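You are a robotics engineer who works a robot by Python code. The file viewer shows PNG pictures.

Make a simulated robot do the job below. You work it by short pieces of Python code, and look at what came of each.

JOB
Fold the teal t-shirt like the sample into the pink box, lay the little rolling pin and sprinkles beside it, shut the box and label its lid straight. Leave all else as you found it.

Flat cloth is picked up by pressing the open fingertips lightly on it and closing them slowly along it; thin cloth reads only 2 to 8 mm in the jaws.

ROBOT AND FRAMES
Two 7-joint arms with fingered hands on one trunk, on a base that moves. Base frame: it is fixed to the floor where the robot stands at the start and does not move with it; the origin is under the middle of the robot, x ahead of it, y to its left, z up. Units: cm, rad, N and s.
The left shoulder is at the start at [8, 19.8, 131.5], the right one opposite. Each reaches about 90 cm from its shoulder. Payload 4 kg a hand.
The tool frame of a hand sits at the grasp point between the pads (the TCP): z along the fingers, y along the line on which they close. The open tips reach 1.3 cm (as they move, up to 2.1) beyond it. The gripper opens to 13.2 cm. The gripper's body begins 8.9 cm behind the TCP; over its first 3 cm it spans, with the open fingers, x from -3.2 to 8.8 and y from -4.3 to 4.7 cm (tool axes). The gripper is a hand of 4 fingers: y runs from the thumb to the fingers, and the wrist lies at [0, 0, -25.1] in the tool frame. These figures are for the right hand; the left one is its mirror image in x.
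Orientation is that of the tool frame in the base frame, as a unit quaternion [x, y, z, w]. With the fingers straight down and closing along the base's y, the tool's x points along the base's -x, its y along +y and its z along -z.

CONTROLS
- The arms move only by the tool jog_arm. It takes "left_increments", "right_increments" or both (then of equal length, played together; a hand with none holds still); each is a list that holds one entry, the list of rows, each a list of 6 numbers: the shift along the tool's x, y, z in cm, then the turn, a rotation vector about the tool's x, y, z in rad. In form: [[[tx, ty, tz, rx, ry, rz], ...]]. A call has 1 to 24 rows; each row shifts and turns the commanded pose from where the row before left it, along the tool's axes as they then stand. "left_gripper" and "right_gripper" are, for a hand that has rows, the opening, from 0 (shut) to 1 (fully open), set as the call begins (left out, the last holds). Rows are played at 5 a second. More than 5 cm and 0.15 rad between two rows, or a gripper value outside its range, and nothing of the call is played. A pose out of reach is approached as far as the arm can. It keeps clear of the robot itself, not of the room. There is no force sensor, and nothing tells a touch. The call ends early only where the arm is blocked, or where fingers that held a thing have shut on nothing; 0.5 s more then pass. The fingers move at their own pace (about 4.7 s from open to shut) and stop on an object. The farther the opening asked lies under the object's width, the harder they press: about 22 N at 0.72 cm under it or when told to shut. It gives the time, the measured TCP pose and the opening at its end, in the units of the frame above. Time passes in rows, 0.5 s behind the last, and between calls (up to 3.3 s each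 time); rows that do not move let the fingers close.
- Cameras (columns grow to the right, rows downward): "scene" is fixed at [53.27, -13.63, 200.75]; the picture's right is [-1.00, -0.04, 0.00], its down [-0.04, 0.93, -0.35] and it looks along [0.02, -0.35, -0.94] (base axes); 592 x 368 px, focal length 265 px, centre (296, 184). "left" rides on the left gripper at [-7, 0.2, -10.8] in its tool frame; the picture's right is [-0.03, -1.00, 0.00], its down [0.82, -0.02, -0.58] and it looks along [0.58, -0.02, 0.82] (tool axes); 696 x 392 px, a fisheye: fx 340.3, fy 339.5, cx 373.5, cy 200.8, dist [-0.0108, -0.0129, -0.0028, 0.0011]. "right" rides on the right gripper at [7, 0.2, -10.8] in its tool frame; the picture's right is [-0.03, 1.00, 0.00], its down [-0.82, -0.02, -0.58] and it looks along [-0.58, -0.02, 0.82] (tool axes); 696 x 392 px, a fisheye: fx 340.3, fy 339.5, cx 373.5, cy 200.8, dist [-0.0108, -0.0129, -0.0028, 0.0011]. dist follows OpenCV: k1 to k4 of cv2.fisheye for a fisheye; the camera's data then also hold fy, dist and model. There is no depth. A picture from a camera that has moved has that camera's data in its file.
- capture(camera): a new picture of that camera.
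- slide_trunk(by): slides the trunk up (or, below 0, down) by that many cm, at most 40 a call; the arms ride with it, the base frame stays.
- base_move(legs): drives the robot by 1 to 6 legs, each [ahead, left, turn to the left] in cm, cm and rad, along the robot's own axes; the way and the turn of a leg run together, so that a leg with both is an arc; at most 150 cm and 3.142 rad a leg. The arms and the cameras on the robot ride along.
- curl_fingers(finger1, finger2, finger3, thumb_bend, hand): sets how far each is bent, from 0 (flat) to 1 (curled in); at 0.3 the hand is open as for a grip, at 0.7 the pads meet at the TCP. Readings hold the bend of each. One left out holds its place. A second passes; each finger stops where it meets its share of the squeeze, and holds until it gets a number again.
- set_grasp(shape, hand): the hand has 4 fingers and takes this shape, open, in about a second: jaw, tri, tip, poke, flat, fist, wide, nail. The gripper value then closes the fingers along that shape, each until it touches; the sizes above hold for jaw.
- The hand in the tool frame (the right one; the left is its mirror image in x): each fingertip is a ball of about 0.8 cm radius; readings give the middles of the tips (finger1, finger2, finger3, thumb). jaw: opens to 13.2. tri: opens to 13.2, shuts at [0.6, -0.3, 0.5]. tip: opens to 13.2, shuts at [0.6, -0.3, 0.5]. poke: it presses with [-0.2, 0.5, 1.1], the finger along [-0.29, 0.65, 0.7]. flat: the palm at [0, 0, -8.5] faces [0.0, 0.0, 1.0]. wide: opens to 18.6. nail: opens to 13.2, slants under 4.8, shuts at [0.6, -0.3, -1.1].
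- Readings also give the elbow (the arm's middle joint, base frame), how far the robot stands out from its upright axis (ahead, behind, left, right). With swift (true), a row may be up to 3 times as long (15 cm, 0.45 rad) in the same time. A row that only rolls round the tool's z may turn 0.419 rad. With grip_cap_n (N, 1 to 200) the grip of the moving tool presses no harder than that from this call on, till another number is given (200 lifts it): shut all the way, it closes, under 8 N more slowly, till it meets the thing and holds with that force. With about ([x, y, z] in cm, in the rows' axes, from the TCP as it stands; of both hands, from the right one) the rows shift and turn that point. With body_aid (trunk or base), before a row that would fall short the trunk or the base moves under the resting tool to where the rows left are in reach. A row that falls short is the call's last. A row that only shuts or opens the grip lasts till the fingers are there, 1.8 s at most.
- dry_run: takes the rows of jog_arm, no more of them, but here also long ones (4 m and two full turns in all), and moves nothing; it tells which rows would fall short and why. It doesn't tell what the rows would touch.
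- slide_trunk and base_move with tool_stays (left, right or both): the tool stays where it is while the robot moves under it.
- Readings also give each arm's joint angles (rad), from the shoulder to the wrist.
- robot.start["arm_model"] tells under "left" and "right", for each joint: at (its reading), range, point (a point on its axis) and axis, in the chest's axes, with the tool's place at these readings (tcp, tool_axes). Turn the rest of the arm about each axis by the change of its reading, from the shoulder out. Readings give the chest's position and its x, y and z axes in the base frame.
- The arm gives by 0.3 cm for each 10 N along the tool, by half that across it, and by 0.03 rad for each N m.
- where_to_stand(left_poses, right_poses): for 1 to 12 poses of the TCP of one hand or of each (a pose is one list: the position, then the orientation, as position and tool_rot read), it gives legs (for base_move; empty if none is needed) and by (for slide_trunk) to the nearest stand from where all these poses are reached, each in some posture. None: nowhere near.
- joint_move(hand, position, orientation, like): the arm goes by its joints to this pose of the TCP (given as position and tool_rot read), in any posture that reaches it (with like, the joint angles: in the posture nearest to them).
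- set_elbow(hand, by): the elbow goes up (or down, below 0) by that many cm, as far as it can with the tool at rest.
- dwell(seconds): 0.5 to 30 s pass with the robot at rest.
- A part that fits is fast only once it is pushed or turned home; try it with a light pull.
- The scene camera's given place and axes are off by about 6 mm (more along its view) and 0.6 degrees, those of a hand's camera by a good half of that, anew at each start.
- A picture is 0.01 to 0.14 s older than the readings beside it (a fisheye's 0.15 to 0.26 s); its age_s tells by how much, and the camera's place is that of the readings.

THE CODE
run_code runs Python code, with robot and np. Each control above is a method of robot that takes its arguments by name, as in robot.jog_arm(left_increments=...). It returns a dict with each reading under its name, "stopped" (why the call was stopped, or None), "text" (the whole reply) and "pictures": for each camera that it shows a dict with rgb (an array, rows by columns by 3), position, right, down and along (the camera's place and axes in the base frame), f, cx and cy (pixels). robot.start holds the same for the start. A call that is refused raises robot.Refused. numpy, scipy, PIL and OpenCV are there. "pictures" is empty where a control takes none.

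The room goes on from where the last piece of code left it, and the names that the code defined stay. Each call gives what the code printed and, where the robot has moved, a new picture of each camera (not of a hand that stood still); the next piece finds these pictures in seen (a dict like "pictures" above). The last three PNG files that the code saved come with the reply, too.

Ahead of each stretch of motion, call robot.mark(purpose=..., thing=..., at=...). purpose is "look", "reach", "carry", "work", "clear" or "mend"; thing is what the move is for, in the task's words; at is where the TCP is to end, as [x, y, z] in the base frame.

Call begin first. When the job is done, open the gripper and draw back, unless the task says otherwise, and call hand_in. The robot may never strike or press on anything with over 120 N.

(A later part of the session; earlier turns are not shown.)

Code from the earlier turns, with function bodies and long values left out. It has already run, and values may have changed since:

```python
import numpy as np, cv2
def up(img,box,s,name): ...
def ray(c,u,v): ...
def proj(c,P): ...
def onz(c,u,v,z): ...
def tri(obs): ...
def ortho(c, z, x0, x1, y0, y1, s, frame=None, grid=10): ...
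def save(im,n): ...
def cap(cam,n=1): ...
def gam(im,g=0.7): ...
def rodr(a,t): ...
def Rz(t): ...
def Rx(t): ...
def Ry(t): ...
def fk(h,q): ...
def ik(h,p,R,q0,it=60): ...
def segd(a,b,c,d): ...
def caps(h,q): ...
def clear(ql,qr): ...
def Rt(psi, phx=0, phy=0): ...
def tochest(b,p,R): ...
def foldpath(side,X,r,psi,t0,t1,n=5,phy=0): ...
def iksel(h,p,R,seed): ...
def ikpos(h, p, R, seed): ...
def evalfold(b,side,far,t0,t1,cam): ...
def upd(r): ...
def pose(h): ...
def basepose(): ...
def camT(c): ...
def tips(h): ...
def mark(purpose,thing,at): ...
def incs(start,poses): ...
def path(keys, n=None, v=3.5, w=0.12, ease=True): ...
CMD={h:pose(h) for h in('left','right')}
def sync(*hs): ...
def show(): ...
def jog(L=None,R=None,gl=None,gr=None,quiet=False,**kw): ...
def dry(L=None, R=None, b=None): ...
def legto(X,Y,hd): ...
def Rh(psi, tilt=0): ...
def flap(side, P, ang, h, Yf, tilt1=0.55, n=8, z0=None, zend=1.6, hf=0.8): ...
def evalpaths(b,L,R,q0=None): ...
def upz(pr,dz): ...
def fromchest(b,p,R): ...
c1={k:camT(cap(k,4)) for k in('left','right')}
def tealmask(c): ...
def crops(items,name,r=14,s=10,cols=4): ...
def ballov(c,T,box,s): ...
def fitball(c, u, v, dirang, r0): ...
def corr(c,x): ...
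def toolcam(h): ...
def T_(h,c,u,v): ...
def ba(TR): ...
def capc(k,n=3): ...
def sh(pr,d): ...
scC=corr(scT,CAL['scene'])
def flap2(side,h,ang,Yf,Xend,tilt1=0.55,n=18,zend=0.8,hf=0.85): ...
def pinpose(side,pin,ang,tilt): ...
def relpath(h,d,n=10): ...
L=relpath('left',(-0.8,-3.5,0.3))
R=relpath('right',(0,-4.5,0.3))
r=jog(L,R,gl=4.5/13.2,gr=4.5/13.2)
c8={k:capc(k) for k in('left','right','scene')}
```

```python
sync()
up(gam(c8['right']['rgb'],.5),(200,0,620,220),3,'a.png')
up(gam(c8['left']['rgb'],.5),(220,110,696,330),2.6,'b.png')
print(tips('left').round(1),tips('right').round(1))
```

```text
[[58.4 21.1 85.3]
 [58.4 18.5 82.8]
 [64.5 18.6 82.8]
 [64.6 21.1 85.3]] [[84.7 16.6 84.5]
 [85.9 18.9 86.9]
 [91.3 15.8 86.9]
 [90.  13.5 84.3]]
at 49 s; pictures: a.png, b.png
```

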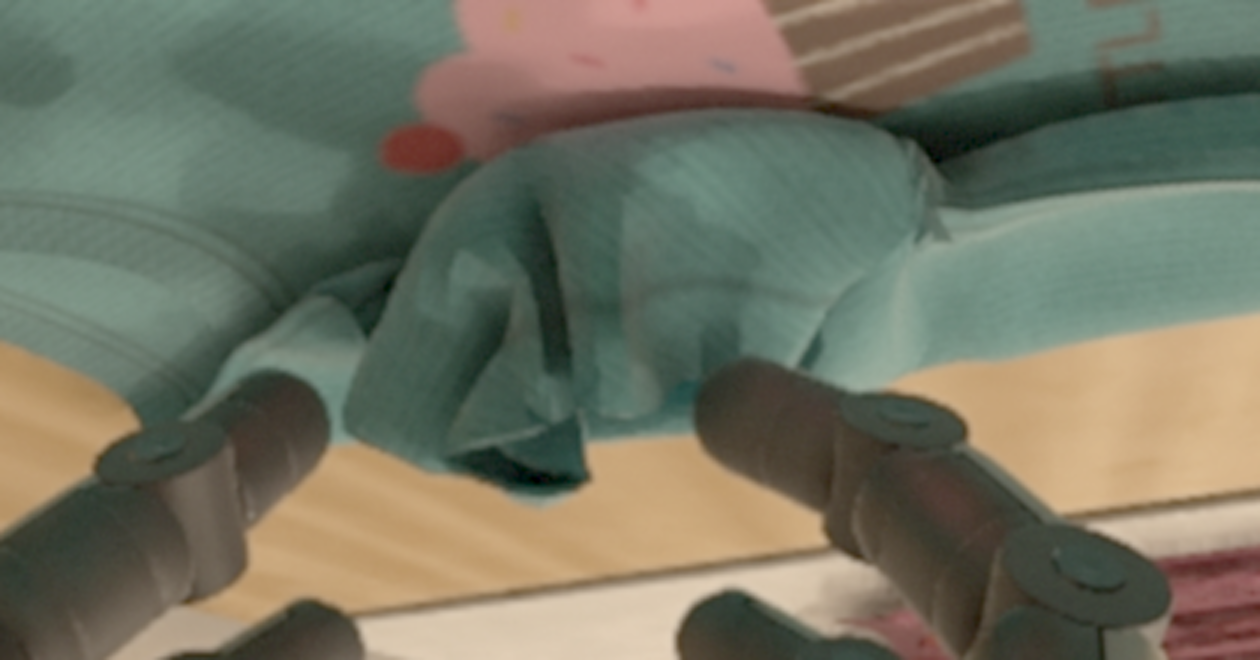

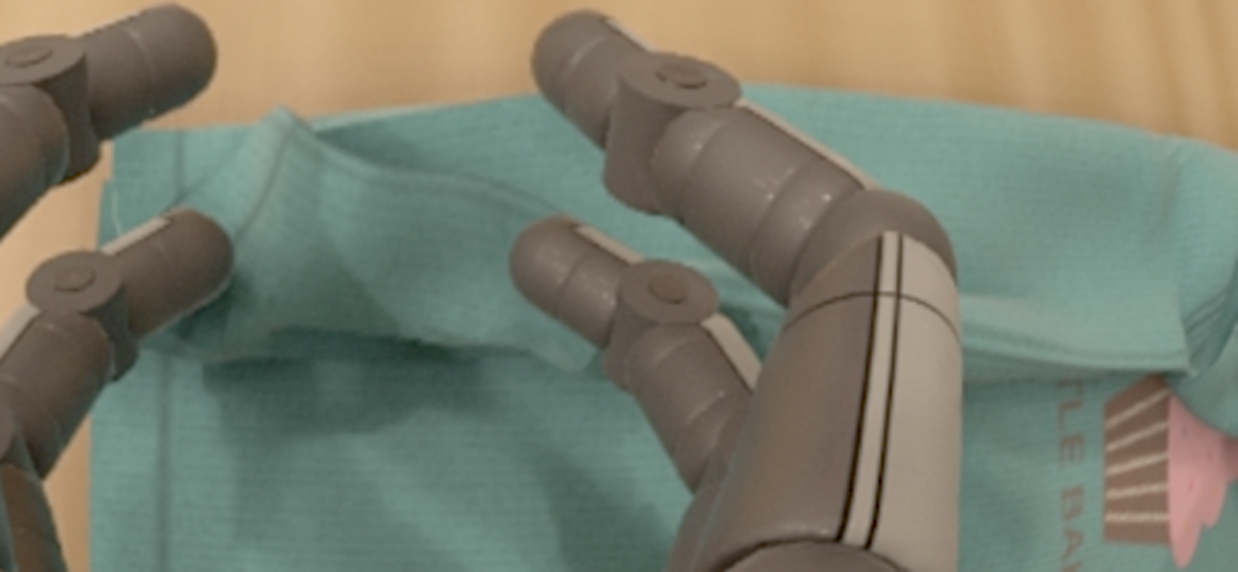

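```python
def go(L=None,R=None,purpose=None,thing=None,**kw):
    n=max(len(L or []),len(R or []))
    Lp=L+[L[-1]]*(n-len(L)) if L else None;Rp=R+[R[-1]]*(n-len(R)) if R else None
    idx=np.unique(np.linspace(0,n-1,min(n,24)).round().astype(int))
    r=dry([Lp[i] for i in idx] if L else None,[Rp[i] for i in idx] if R else None)
    if 'every row' not in r['text']: print('NOT MOVED');return None
    if purpose: mark(purpose,thing,(R or L)[-1][0])
    r=jog(L,R,**kw)
    if r['stopped'] or 'short by' in r['text']: sync();print('SHORT');return None
    return r
def look(z=80.5,box=(50,105,-15,35),s=8,cams=('scene','left','right'),name='a.png'):
    c={k:capc(k) for k in cams}
    save(np.hstack([gam(ortho(c[k],z,*box,s,grid=5)) for k in cams]),name);return c
L=path([CMD['left'],pinpose(1,(61.2,19.5,85.5),0,0.45),pinpose(1,(60.8,23.3,85),0,-0.1)],n=11)
R=path([CMD['right'],pinpose(1,(87.5,17,87.3),-0.3,0.45),pinpose(1,(88,23.5,86.8),0,-0.1)],n=11)
r=go(L,R,'mend','teal t-shirt',gl=3/13.2,gr=3.5/13.2)
c9=look()
```

```text
every row is in reach
left [60.72 25.09 85.37] err [-0.08 -0.05  0.05] [-0.003 -0.001  0.002] open 2.98 q [-0.33 -0.52  1.48  1.03  2.05  2.75 -1.58]
right [87.98 25.4  87.07] err [-0.02  0.06 -0.05] [-0.006 -0.001 -0.001] open 3.33 q [-0.17  0.58  0.54  0.82  1.9   2.73 -0.28]
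t 51.6 base [ 34.95  -7.52   0.75 122.46] stopped None
at 52 s; pictures: scene, right, left, a.png
```

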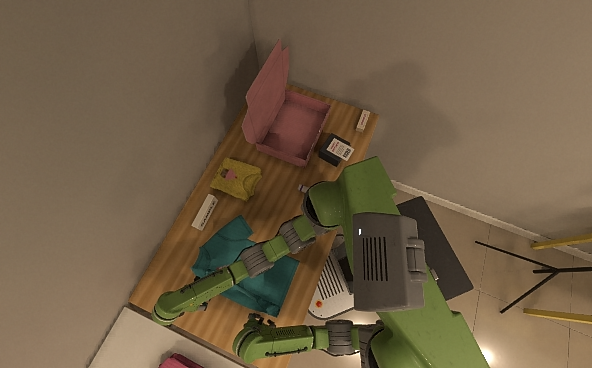

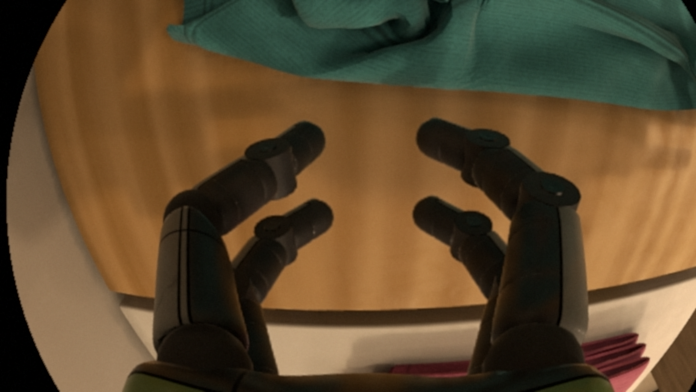

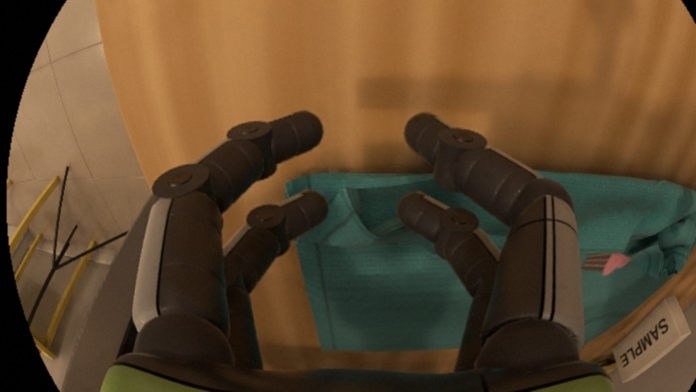

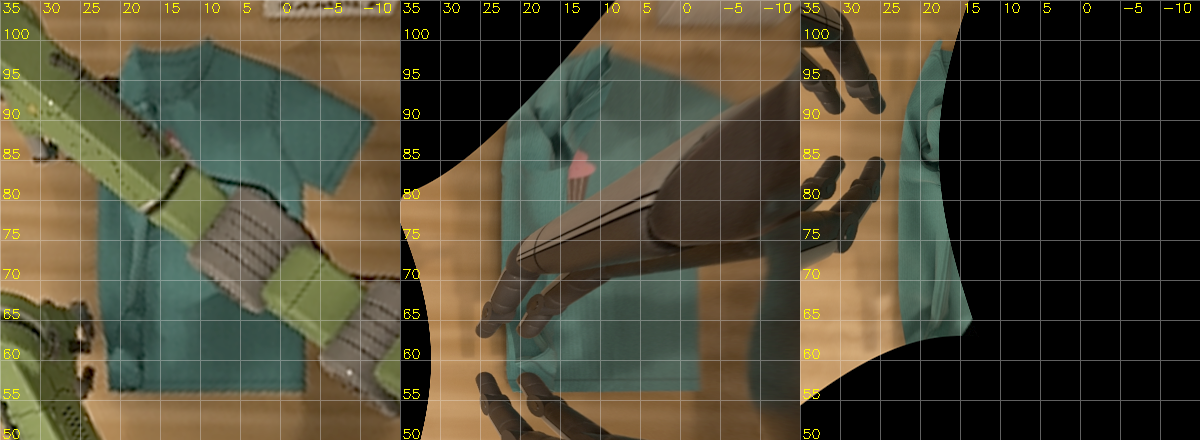

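```python
up(gam(c9['right']['rgb'],.5),(150,0,560,130),3,'a.png')
up(gam(c9['left']['rgb'],.5),(270,150,696,330),3,'b.png')
print(tri([(c8['left'],220+281/2.6,110+108/2.6),(c9['left'],347,189)]))
```

```text
(array([59.8 , 21.48, 81.65]), [np.float64(0.05), np.float64(0.05)])
at 52 s; pictures: a.png, b.png
```

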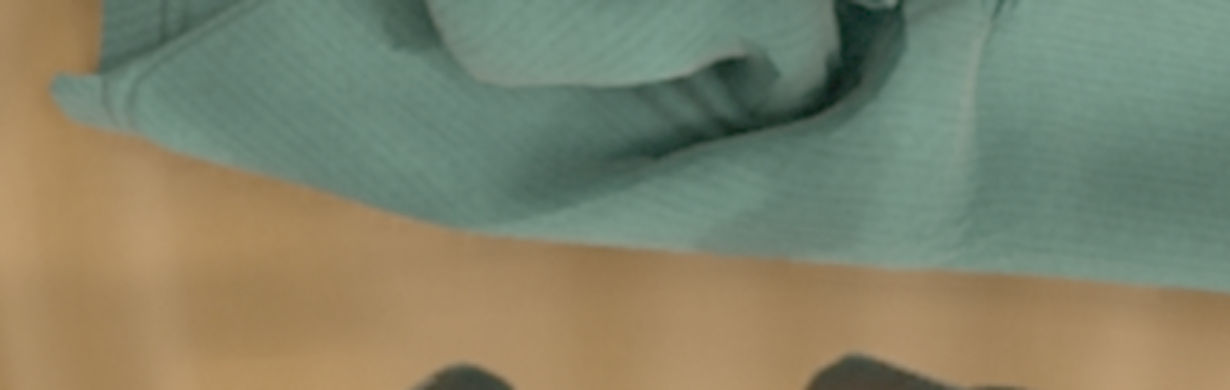

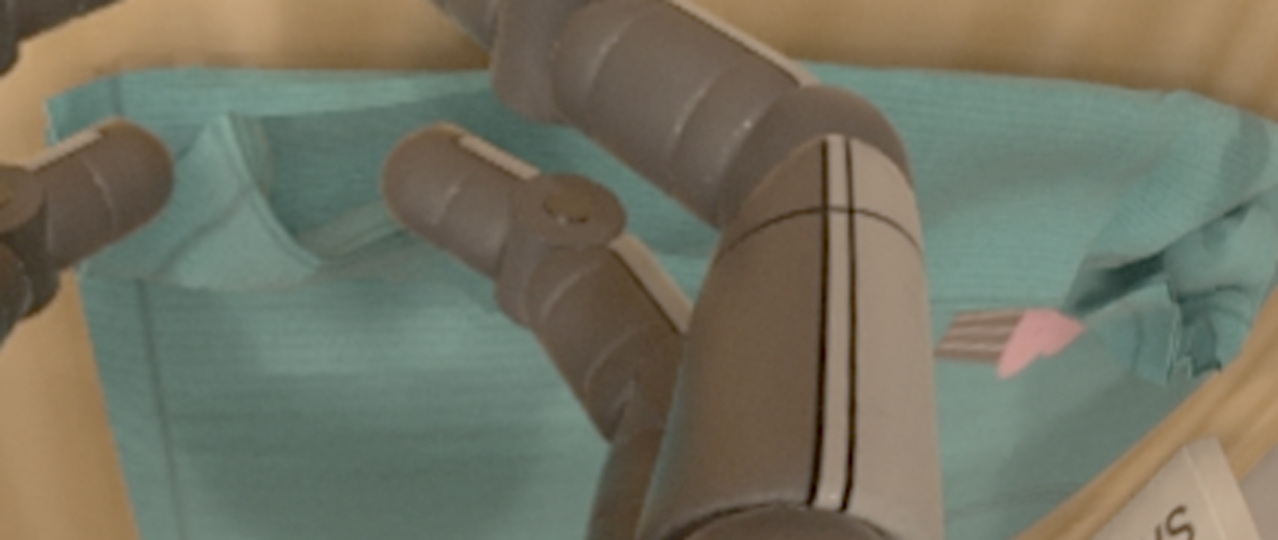

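```python
L=path([CMD['left'],pinpose(1,(61.0,23.6,82.0),0,-0.1),pinpose(1,(60.2,19.5,81.7),0,-0.05),pinpose(1,(58.0,13,81.6),0,0),pinpose(1,(57.5,8,82.5),0,0)],n=20)
R=path([CMD['right'],pinpose(1,(88.6,23.0,82.3),0,-0.1),pinpose(1,(88.6,19,81.9),0,-0.05),pinpose(1,(88,10,81.6),0,0.05),pinpose(1,(87.5,2,82.3),0,0.1)],n=20)
print(evalpaths(basepose(),L,R)[:3])
r=go(L,R,'mend','teal t-shirt',gl=2/13.2,gr=2.2/13.2)
if r: c9=look()
```

```text
(np.float64(0.02), np.float64(0.02), np.float64(11.1))
every row is in reach
left [57.5   9.78 83.1 ] err [ 0.   -0.02  0.1 ] [-0.005 -0.004  0.004] open 1.98 q [-0.83 -0.76  1.38  1.37  2.06  2.63 -1.  ]
right [87.46  3.68 83.06] err [-0.04 -0.07  0.08] [-0.006 -0.002 -0.004] open 2.14 q [ 0.26 -0.26  0.97  1.38  2.01  2.78 -0.68]
t 55.8 base [ 34.95  -7.52   0.75 122.85] stopped None
at 57 s; pictures: scene, right, left, a.png
```

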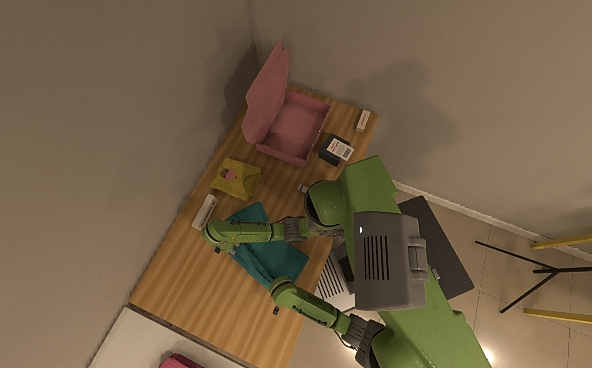

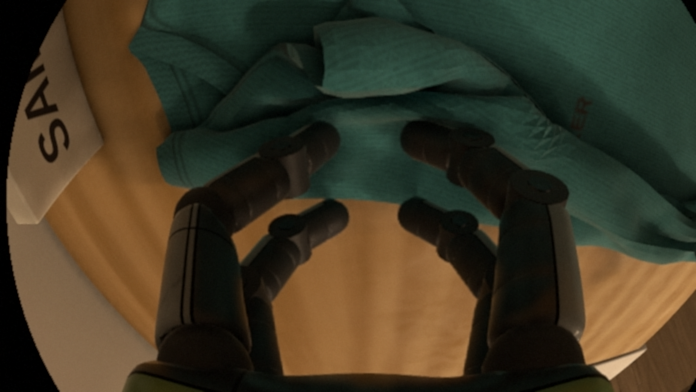

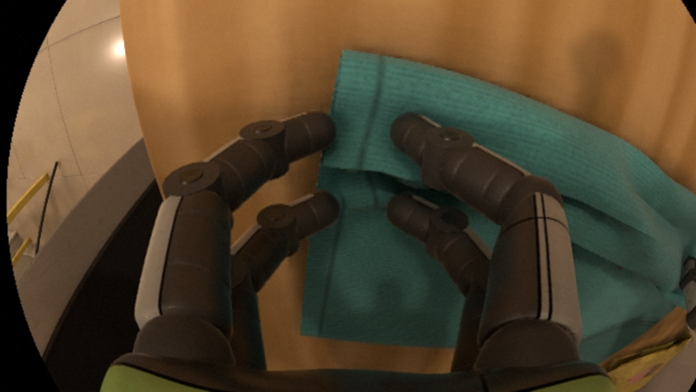

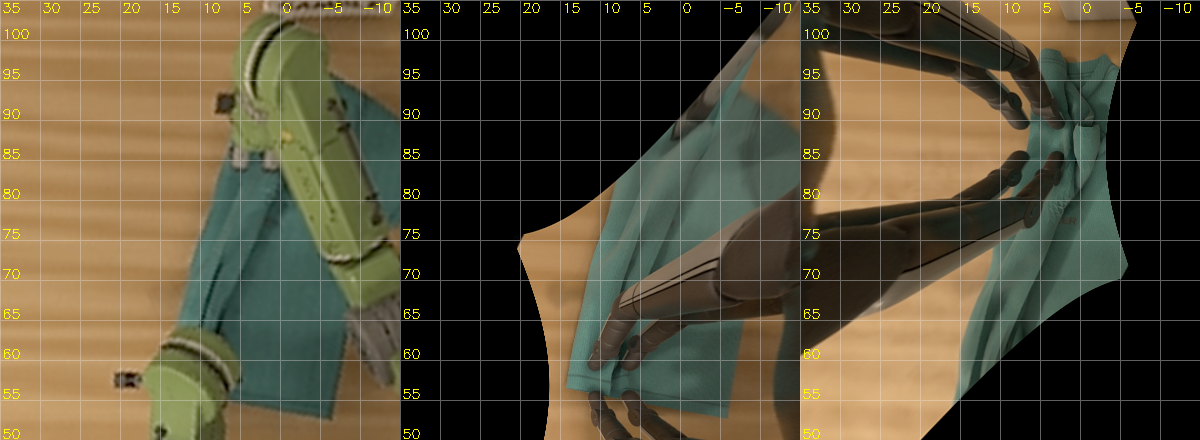

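```python
save(gam(ortho(c9['scene'],80.5,45,115,-45,35,14,grid=5)),'a.png')
up(gam(c9['right']['rgb'],.5),(100,0,696,280),2.1,'b.png')
up(gam(c9['left']['rgb'],.5),(270,30,696,360),2.8,'c.png')
```

```text
at 57 s; pictures: a.png, b.png, c.png
```

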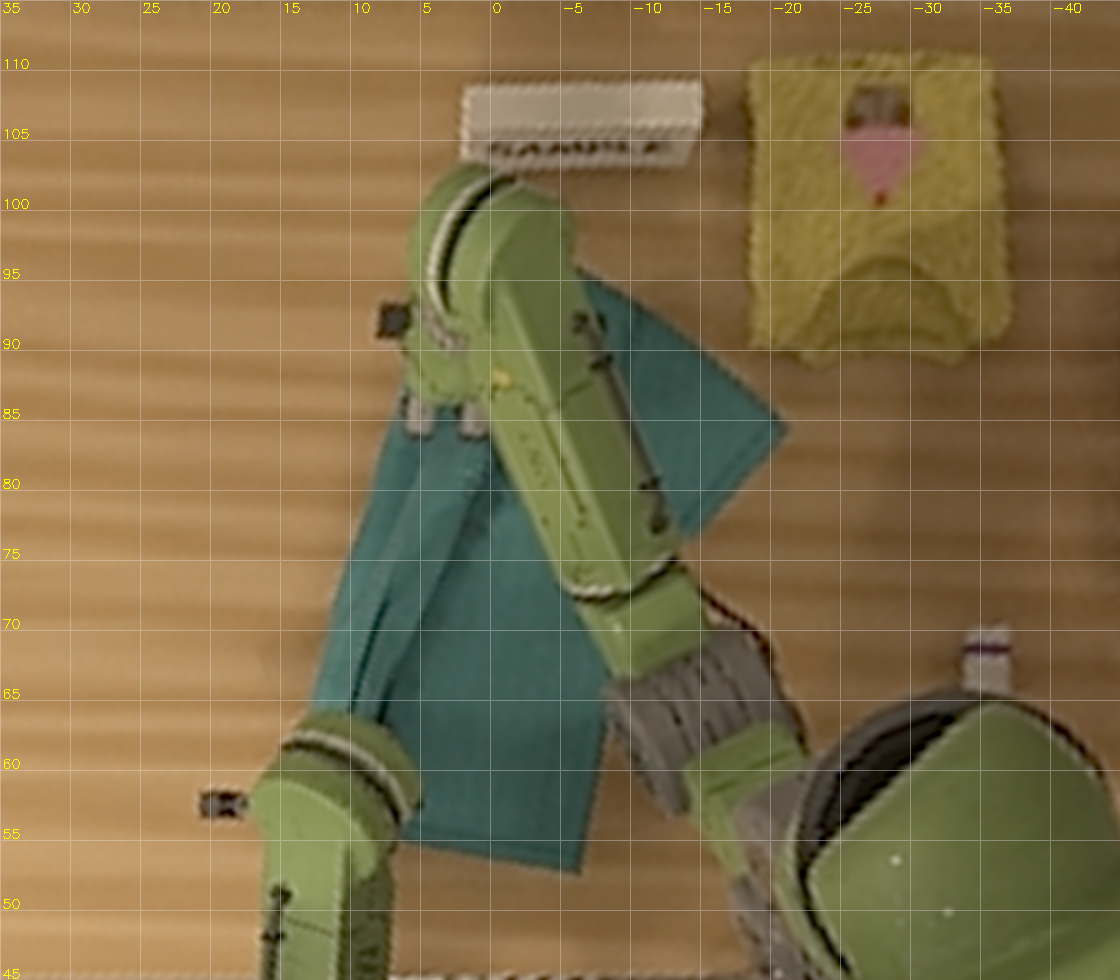

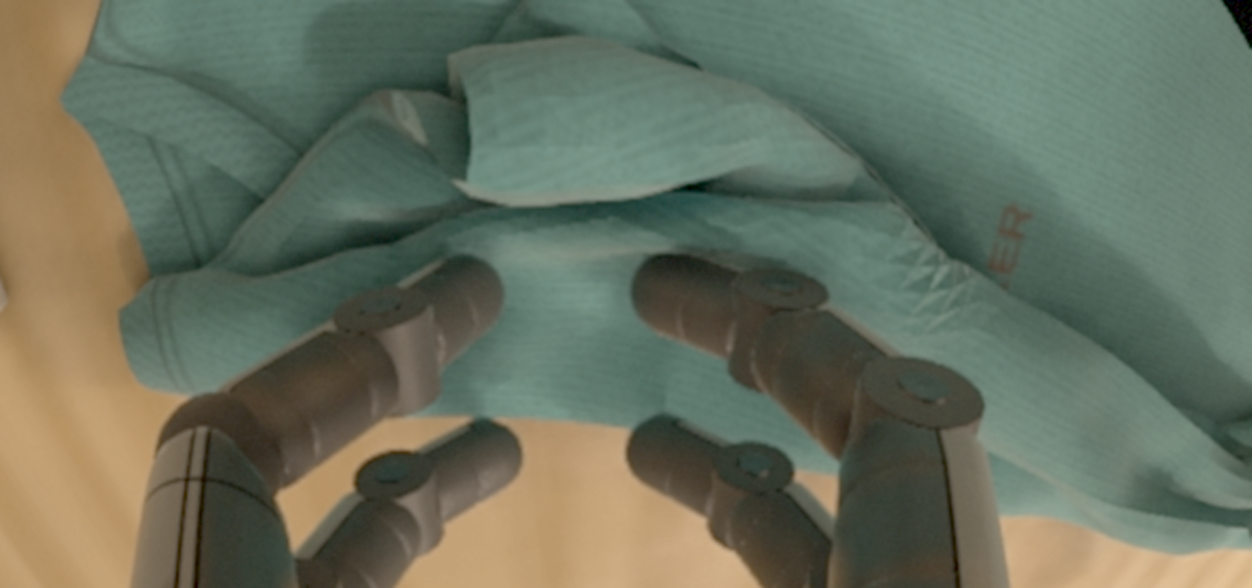

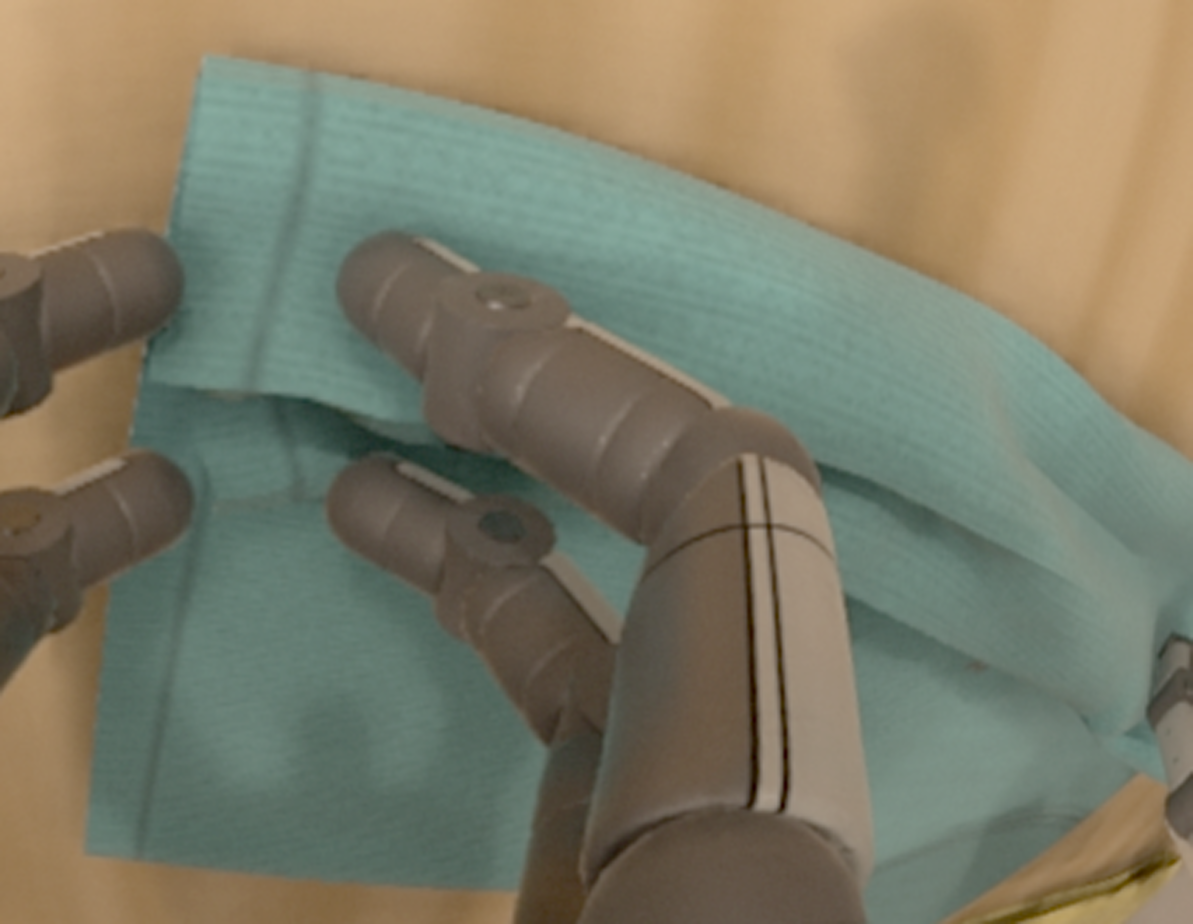

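```python
L=path([CMD['left'],(np.array([58,10,88.]),Rh(1.2)),(np.array([60,12,90.]),Rh(0))],n=16)
R=path([CMD['right'],(np.array([87,3,88.]),Rh(1.3)),(np.array([84,0,91.]),Rh(0))],n=16)
print(evalpaths(basepose(),L,R))
r=dry(L,R)
```

```text
(np.float64(0.95), np.float64(1.52), np.float64(10.8), {'left': array([-0.75929122, -0.75542489,  1.62806   ,  1.21355173,  1.88323617,
        2.82158234, -2.81805497]), 'right': array([ 0.24243312, -0.68158761,  1.59965073,  1.1935141 ,  1.8745428 ,
        2.83114977,  0.8091012 ])})
left hand would fall short: row 9 (row 9: joint 3, 6 at its end (1 is at the shoulder); short by 0.4 cm and 0.07 rad; the last pose is in reach with the trunk moved by 5.0 cm; with body_aid the robot looks for a place from which the rows are in reach)
right hand would fall short: row 10, 12, 15 (row 10: joint 3, 6 at its end (1 is at the shoulder); short by 0.4 cm and 0.07 rad; the last pose is in reach with the trunk moved by 5.0 cm; with body_aid the robot looks for a place from which the rows are in reach)
at 57 s; pictures: scene
```

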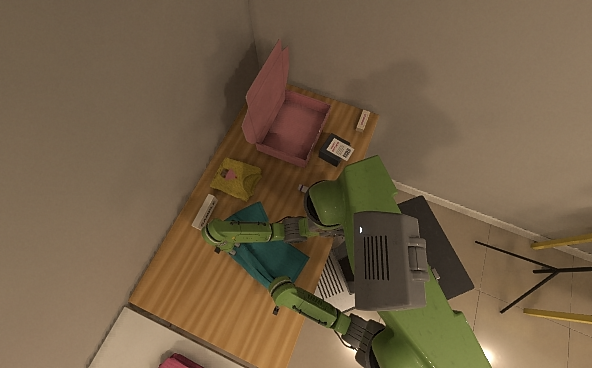

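```python
mark('mend','teal t-shirt',pose('right')[0]+[0,0,10])
r=upd(robot.slide_trunk(by=10));sync();show()
c10={k:capc(k) for k in('left','right')}
L=path([CMD['left'],(np.array([59,10,90.]),Rh(np.pi))],n=12)
R=path([CMD['right'],(np.array([85,0,91.]),Rh(0))],n=12)
r=go(L,R,'mend','teal t-shirt',gl=4/13.2,gr=5/13.2)
c11=look(box=(45,105,-25,25))
up(gam(c10['right']['rgb'],.5),(150,0,600,200),2.8,'b.png')
up(gam(c11['right']['rgb'],.5),(200,0,560,300),3.2,'c.png')
```

```text
left [57.52  9.76 92.99] err [0. 0. 0.] [0. 0. 0.] open 1.98 q [-0.83 -0.78  1.4   1.36  2.07  2.62 -0.99]
right [87.45  3.75 92.99] err [0. 0. 0.] [0. 0. 0.] open 2.14 q [ 0.26 -0.27  1.    1.36  2.03  2.76 -0.66]
t 58.4 base [ 34.95  -7.52   0.75 132.66] stopped None
every row is in reach
Traceback (most recent call last):
  File "code34", line 7, in <module>
    r=go(L,R,'mend','teal t-shirt',gl=4/13.2,gr=5/13.2)
  File "code29", line 9, in go
    r=jog(L,R,**kw)
  File "code8", line 60, in jog
    r=upd(robot.jog_arm(**a))
          ~~~~~~~~~~~~~^^^^^
Refused: row 3 steps farther than a row can; nothing moved
at 58 s; pictures: scene, right, left
```

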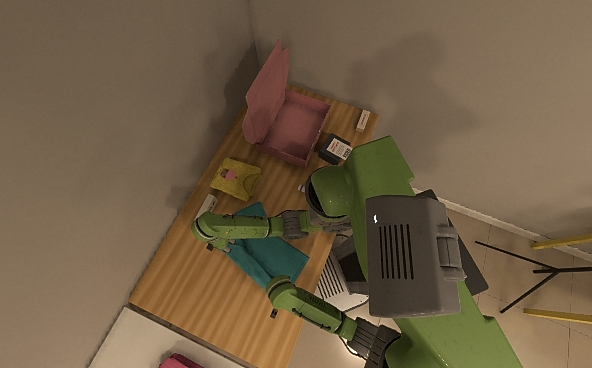

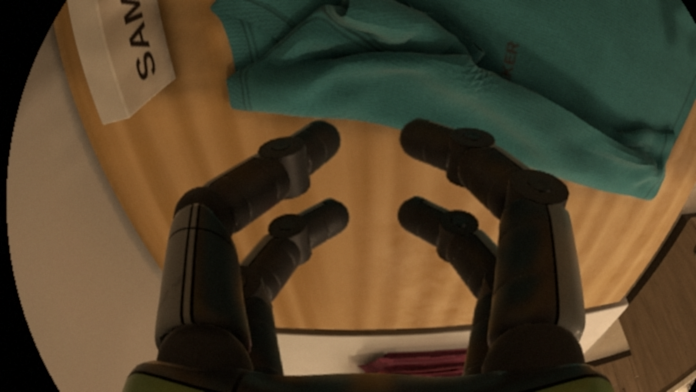

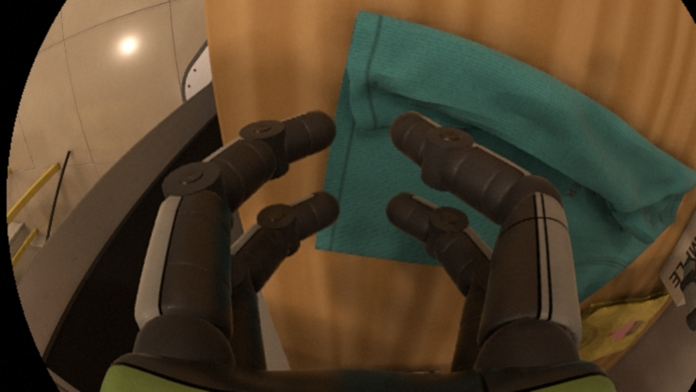

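```python
L=path([CMD['left'],(np.array([59,10,90.]),Rh(np.pi))],n=14)
R=path([CMD['right'],(np.array([85,0,90.]),Rh(0))],n=14)
r=go(L,R,'mend','teal t-shirt',gl=4/13.2,gr=5/13.2)
c11=look(box=(45,105,-25,25))
up(gam(c10['right']['rgb'],.5),(200,0,600,150),3,'b.png')
up(gam(c11['right']['rgb'],.5),(200,0,560,300),3.2,'c.png')
```

```text
every row is in reach
left [58.89  9.99 90.06] err [-0.11 -0.01  0.06] [ 0.005  0.005 -0.008] open 4.0 q [-0.83 -0.57  1.1   1.45  2.05  2.63  0.55]
right [ 8.498e+01 -4.000e-02  9.001e+01] err [-0.02 -0.04  0.01] [ 0.007 -0.003 -0.004] open 4.9 q [ 0.27 -0.28  0.76  1.6   1.84  2.88  0.75]
t 61.6 base [ 34.95  -7.52   0.75 133.13] stopped None
at 62 s; pictures: scene, right, left, a.png, b.png, c.png
```

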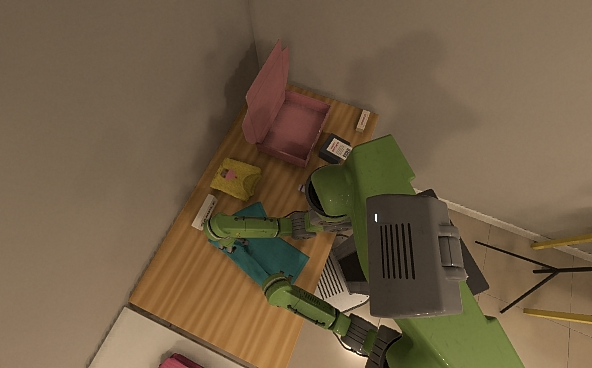

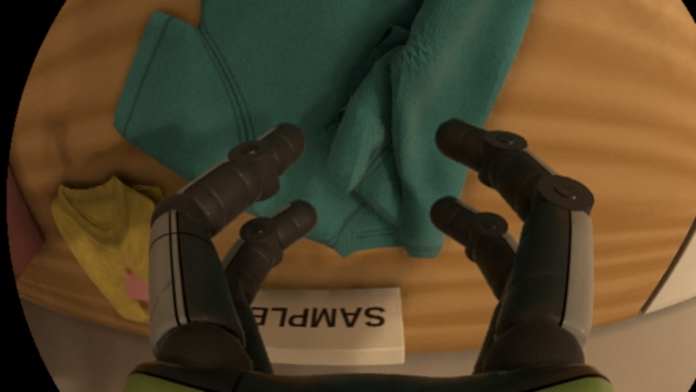

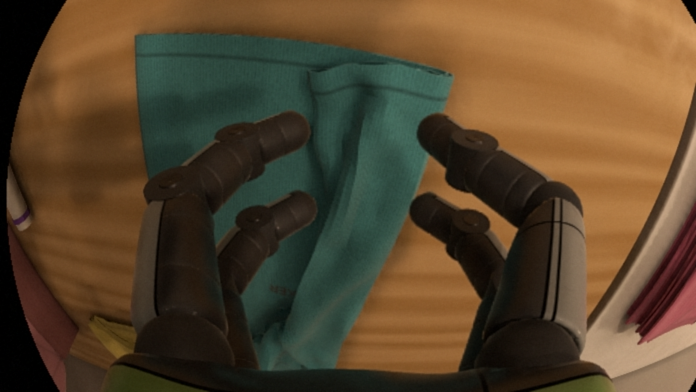

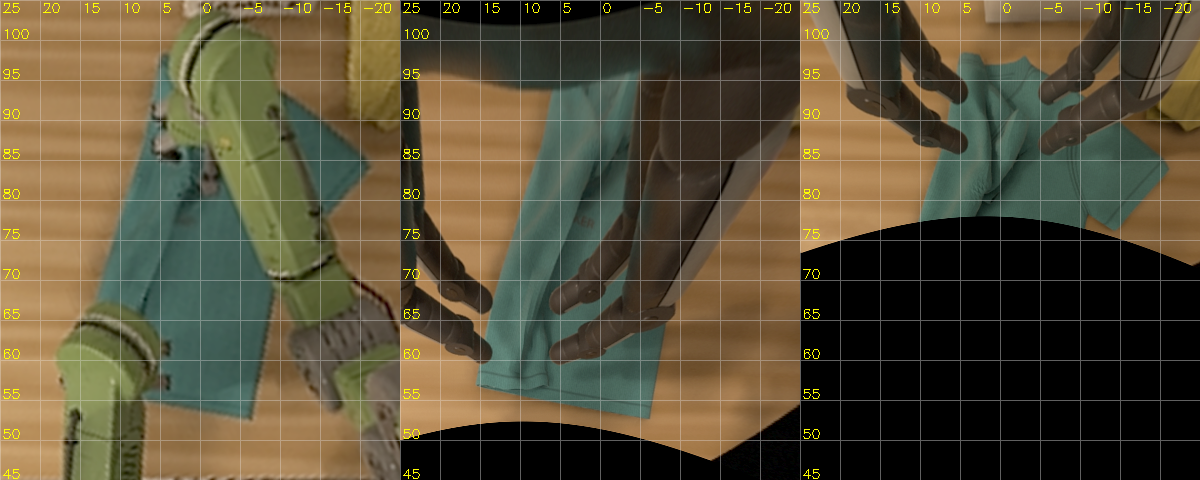

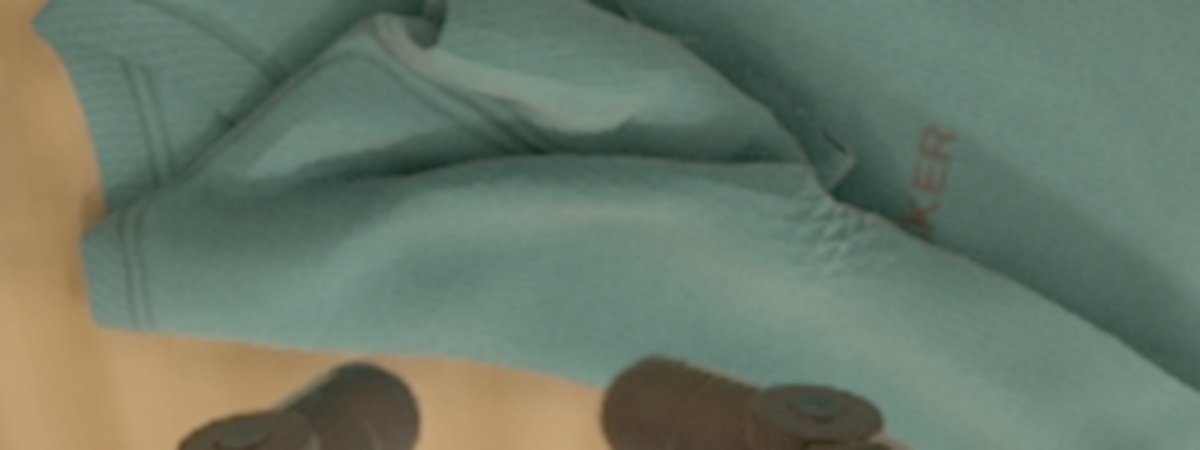

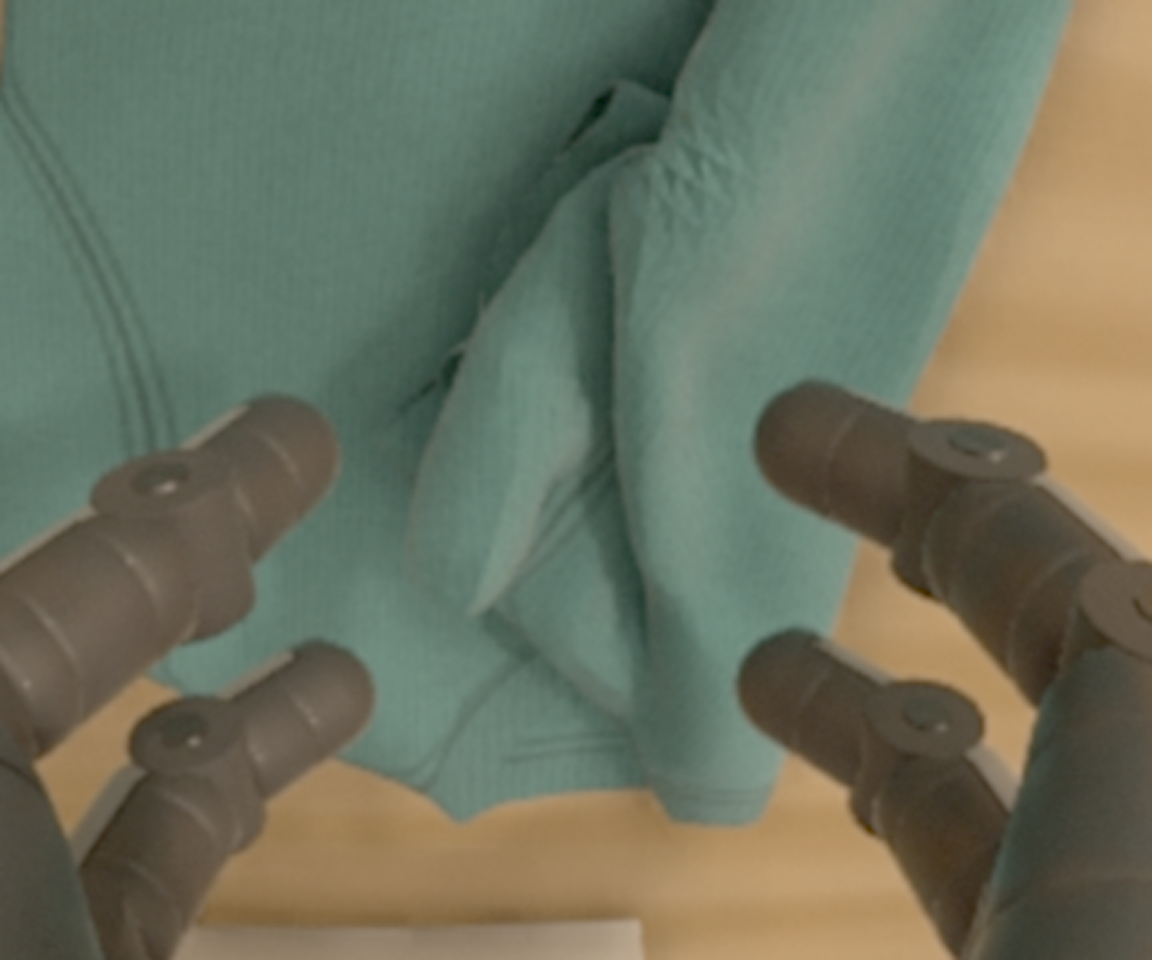

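```python
c11r=capc('right',12)
def enh(im,lo=1,hi=99):
    g=im.astype(np.float32);a,b=np.percentile(g,lo),np.percentile(g,hi);return (np.clip((g-a)/(b-a),0,1)**.8*255).astype(np.uint8)
def zoom(c,box,s): 
    x0,y0,x1,y1=box;return cv2.resize(enh(c['rgb'][y0:y1,x0:x1]),None,fx=s,fy=s,interpolation=cv2.INTER_CUBIC)
save(np.vstack([zoom(c9['right'],(120,0,320,200),5),zoom(c10['right'],(210,0,410,120),5)]),'a.png')
save(np.hstack([zoom(c10['right'],(440,30,600,190),4),zoom(c11r,(320,120,480,280),4)]),'b.png')
sc1=capc('scene',16)
save(np.hstack([zoom(sc1,(205,150,270,205),10),zoom(c1['left'],(550,70,640,180),5)]),'c.png')
```

```text
at 62 s; pictures: a.png, b.png, c.png
```

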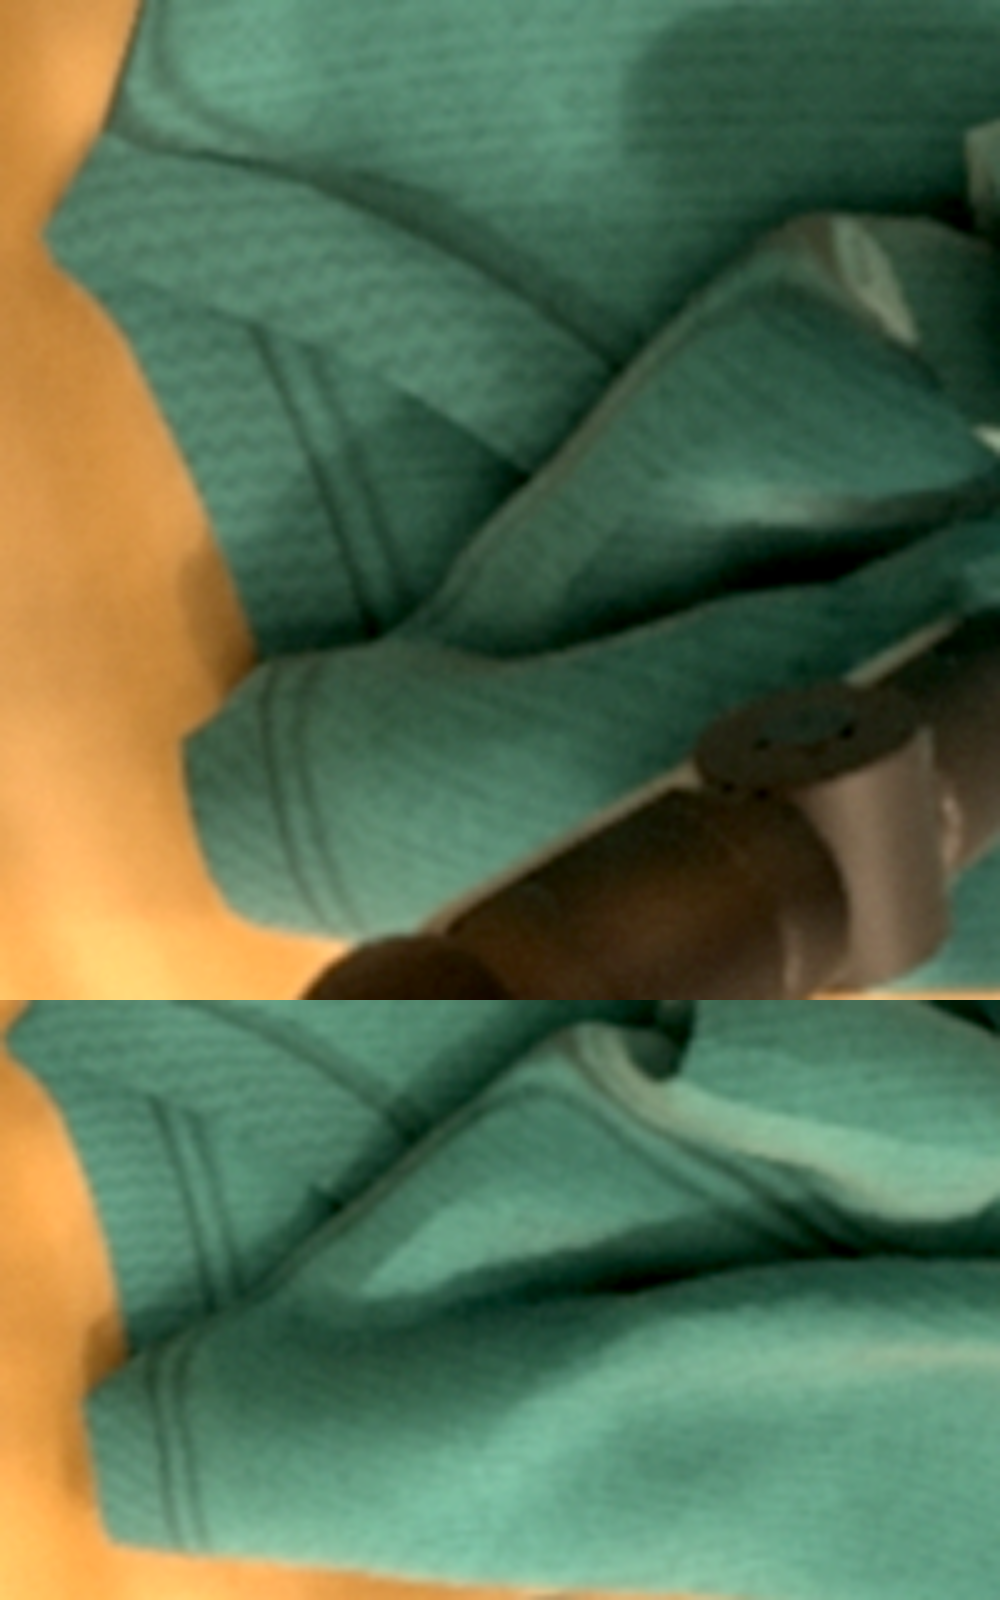

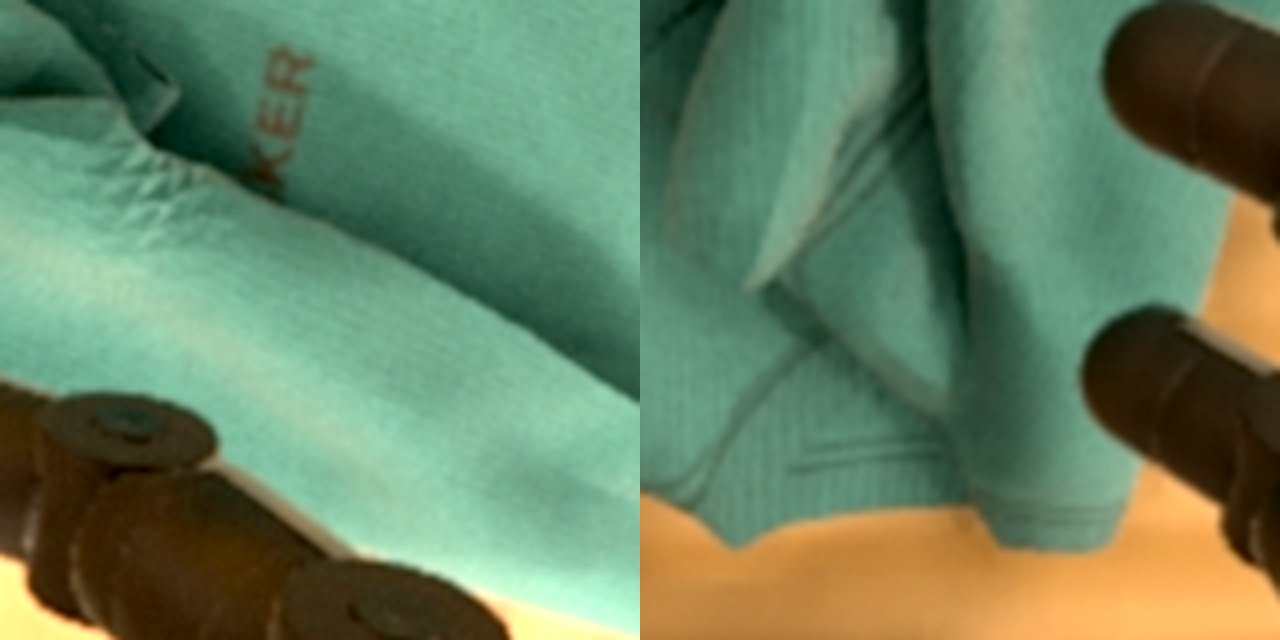

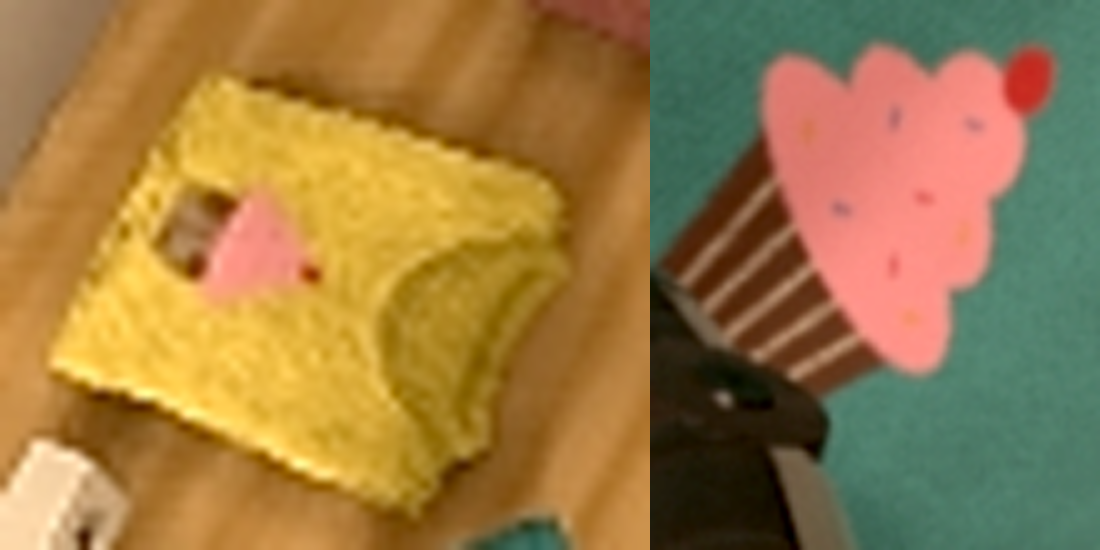

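```python
it=[(c11['left'],136,34),(c11['left'],152,178),(c11['left'],453,74),(c11['right'],201,27),(c11['right'],114,123),(c11['right'],343,256),(c11['right'],156,11),(c11['right'],250,213)]
crops(it,'a.png')
for c,u,v in it: print(onz(c,u,v,80.2).round(2))
save(np.hstack([gam(ortho(c11[k],80.2,48,102,-24,18,14,grid=2)) for k in('left','right')]),'b.png')
def px6(x,y): return (200+x/6-.5,30+y/6-.5)
for nm,xy in dict(FLb=(630,822),BLb=(346,722),inBR=(515,428),inFR=(756,498)).items(): print(nm,onz(scC,*px6(*xy),80).round(1))
for nm,xy in dict(FLt=(640,785),BLt=(335,680),FRt=(783,452),BRt=(520,360)).items(): print(nm,[onz(scC,*px6(*xy),z).round(1) for z in(87,88,89)])
save(gam(ortho(scC,80,60,125,-100,-35,16,grid=2)),'c.png')
```

```text
[52.66 -6.21 80.2 ]
[64.68 -7.92 80.2 ]
[56.92 15.63 80.2 ]
[ 78.3  -10.94  80.2 ]
[ 83.92 -21.17  80.2 ]
[98.26 -3.1  80.2 ]
[ 76.26 -14.39  80.2 ]
[ 93.33 -10.36  80.2 ]
FLb [ 71.4 -46.8  80. ]
BLb [ 97.7 -46.   80. ]
inBR [ 96.7 -80.   80. ]
inFR [ 73.1 -81.5  80. ]
FLt [array([ 71. , -47.1,  87. ]), array([ 70.8, -46.7,  88. ]), array([ 70.7, -46.2,  89. ])]
BLt [array([ 97.8, -46.2,  87. ]), array([ 97.4, -45.7,  88. ]), array([ 97. , -45.3,  89. ])]
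FRt [array([ 71.6, -82. ,  87. ]), array([ 71.4, -81.2,  88. ]), array([ 71.3, -80.4,  89. ])]
BRt [array([ 96.8, -82. ,  87. ]), array([ 96.4, -81.2,  88. ]), array([ 96.1, -80.5,  89. ])]
at 62 s; pictures: a.png, b.png, c.png
```

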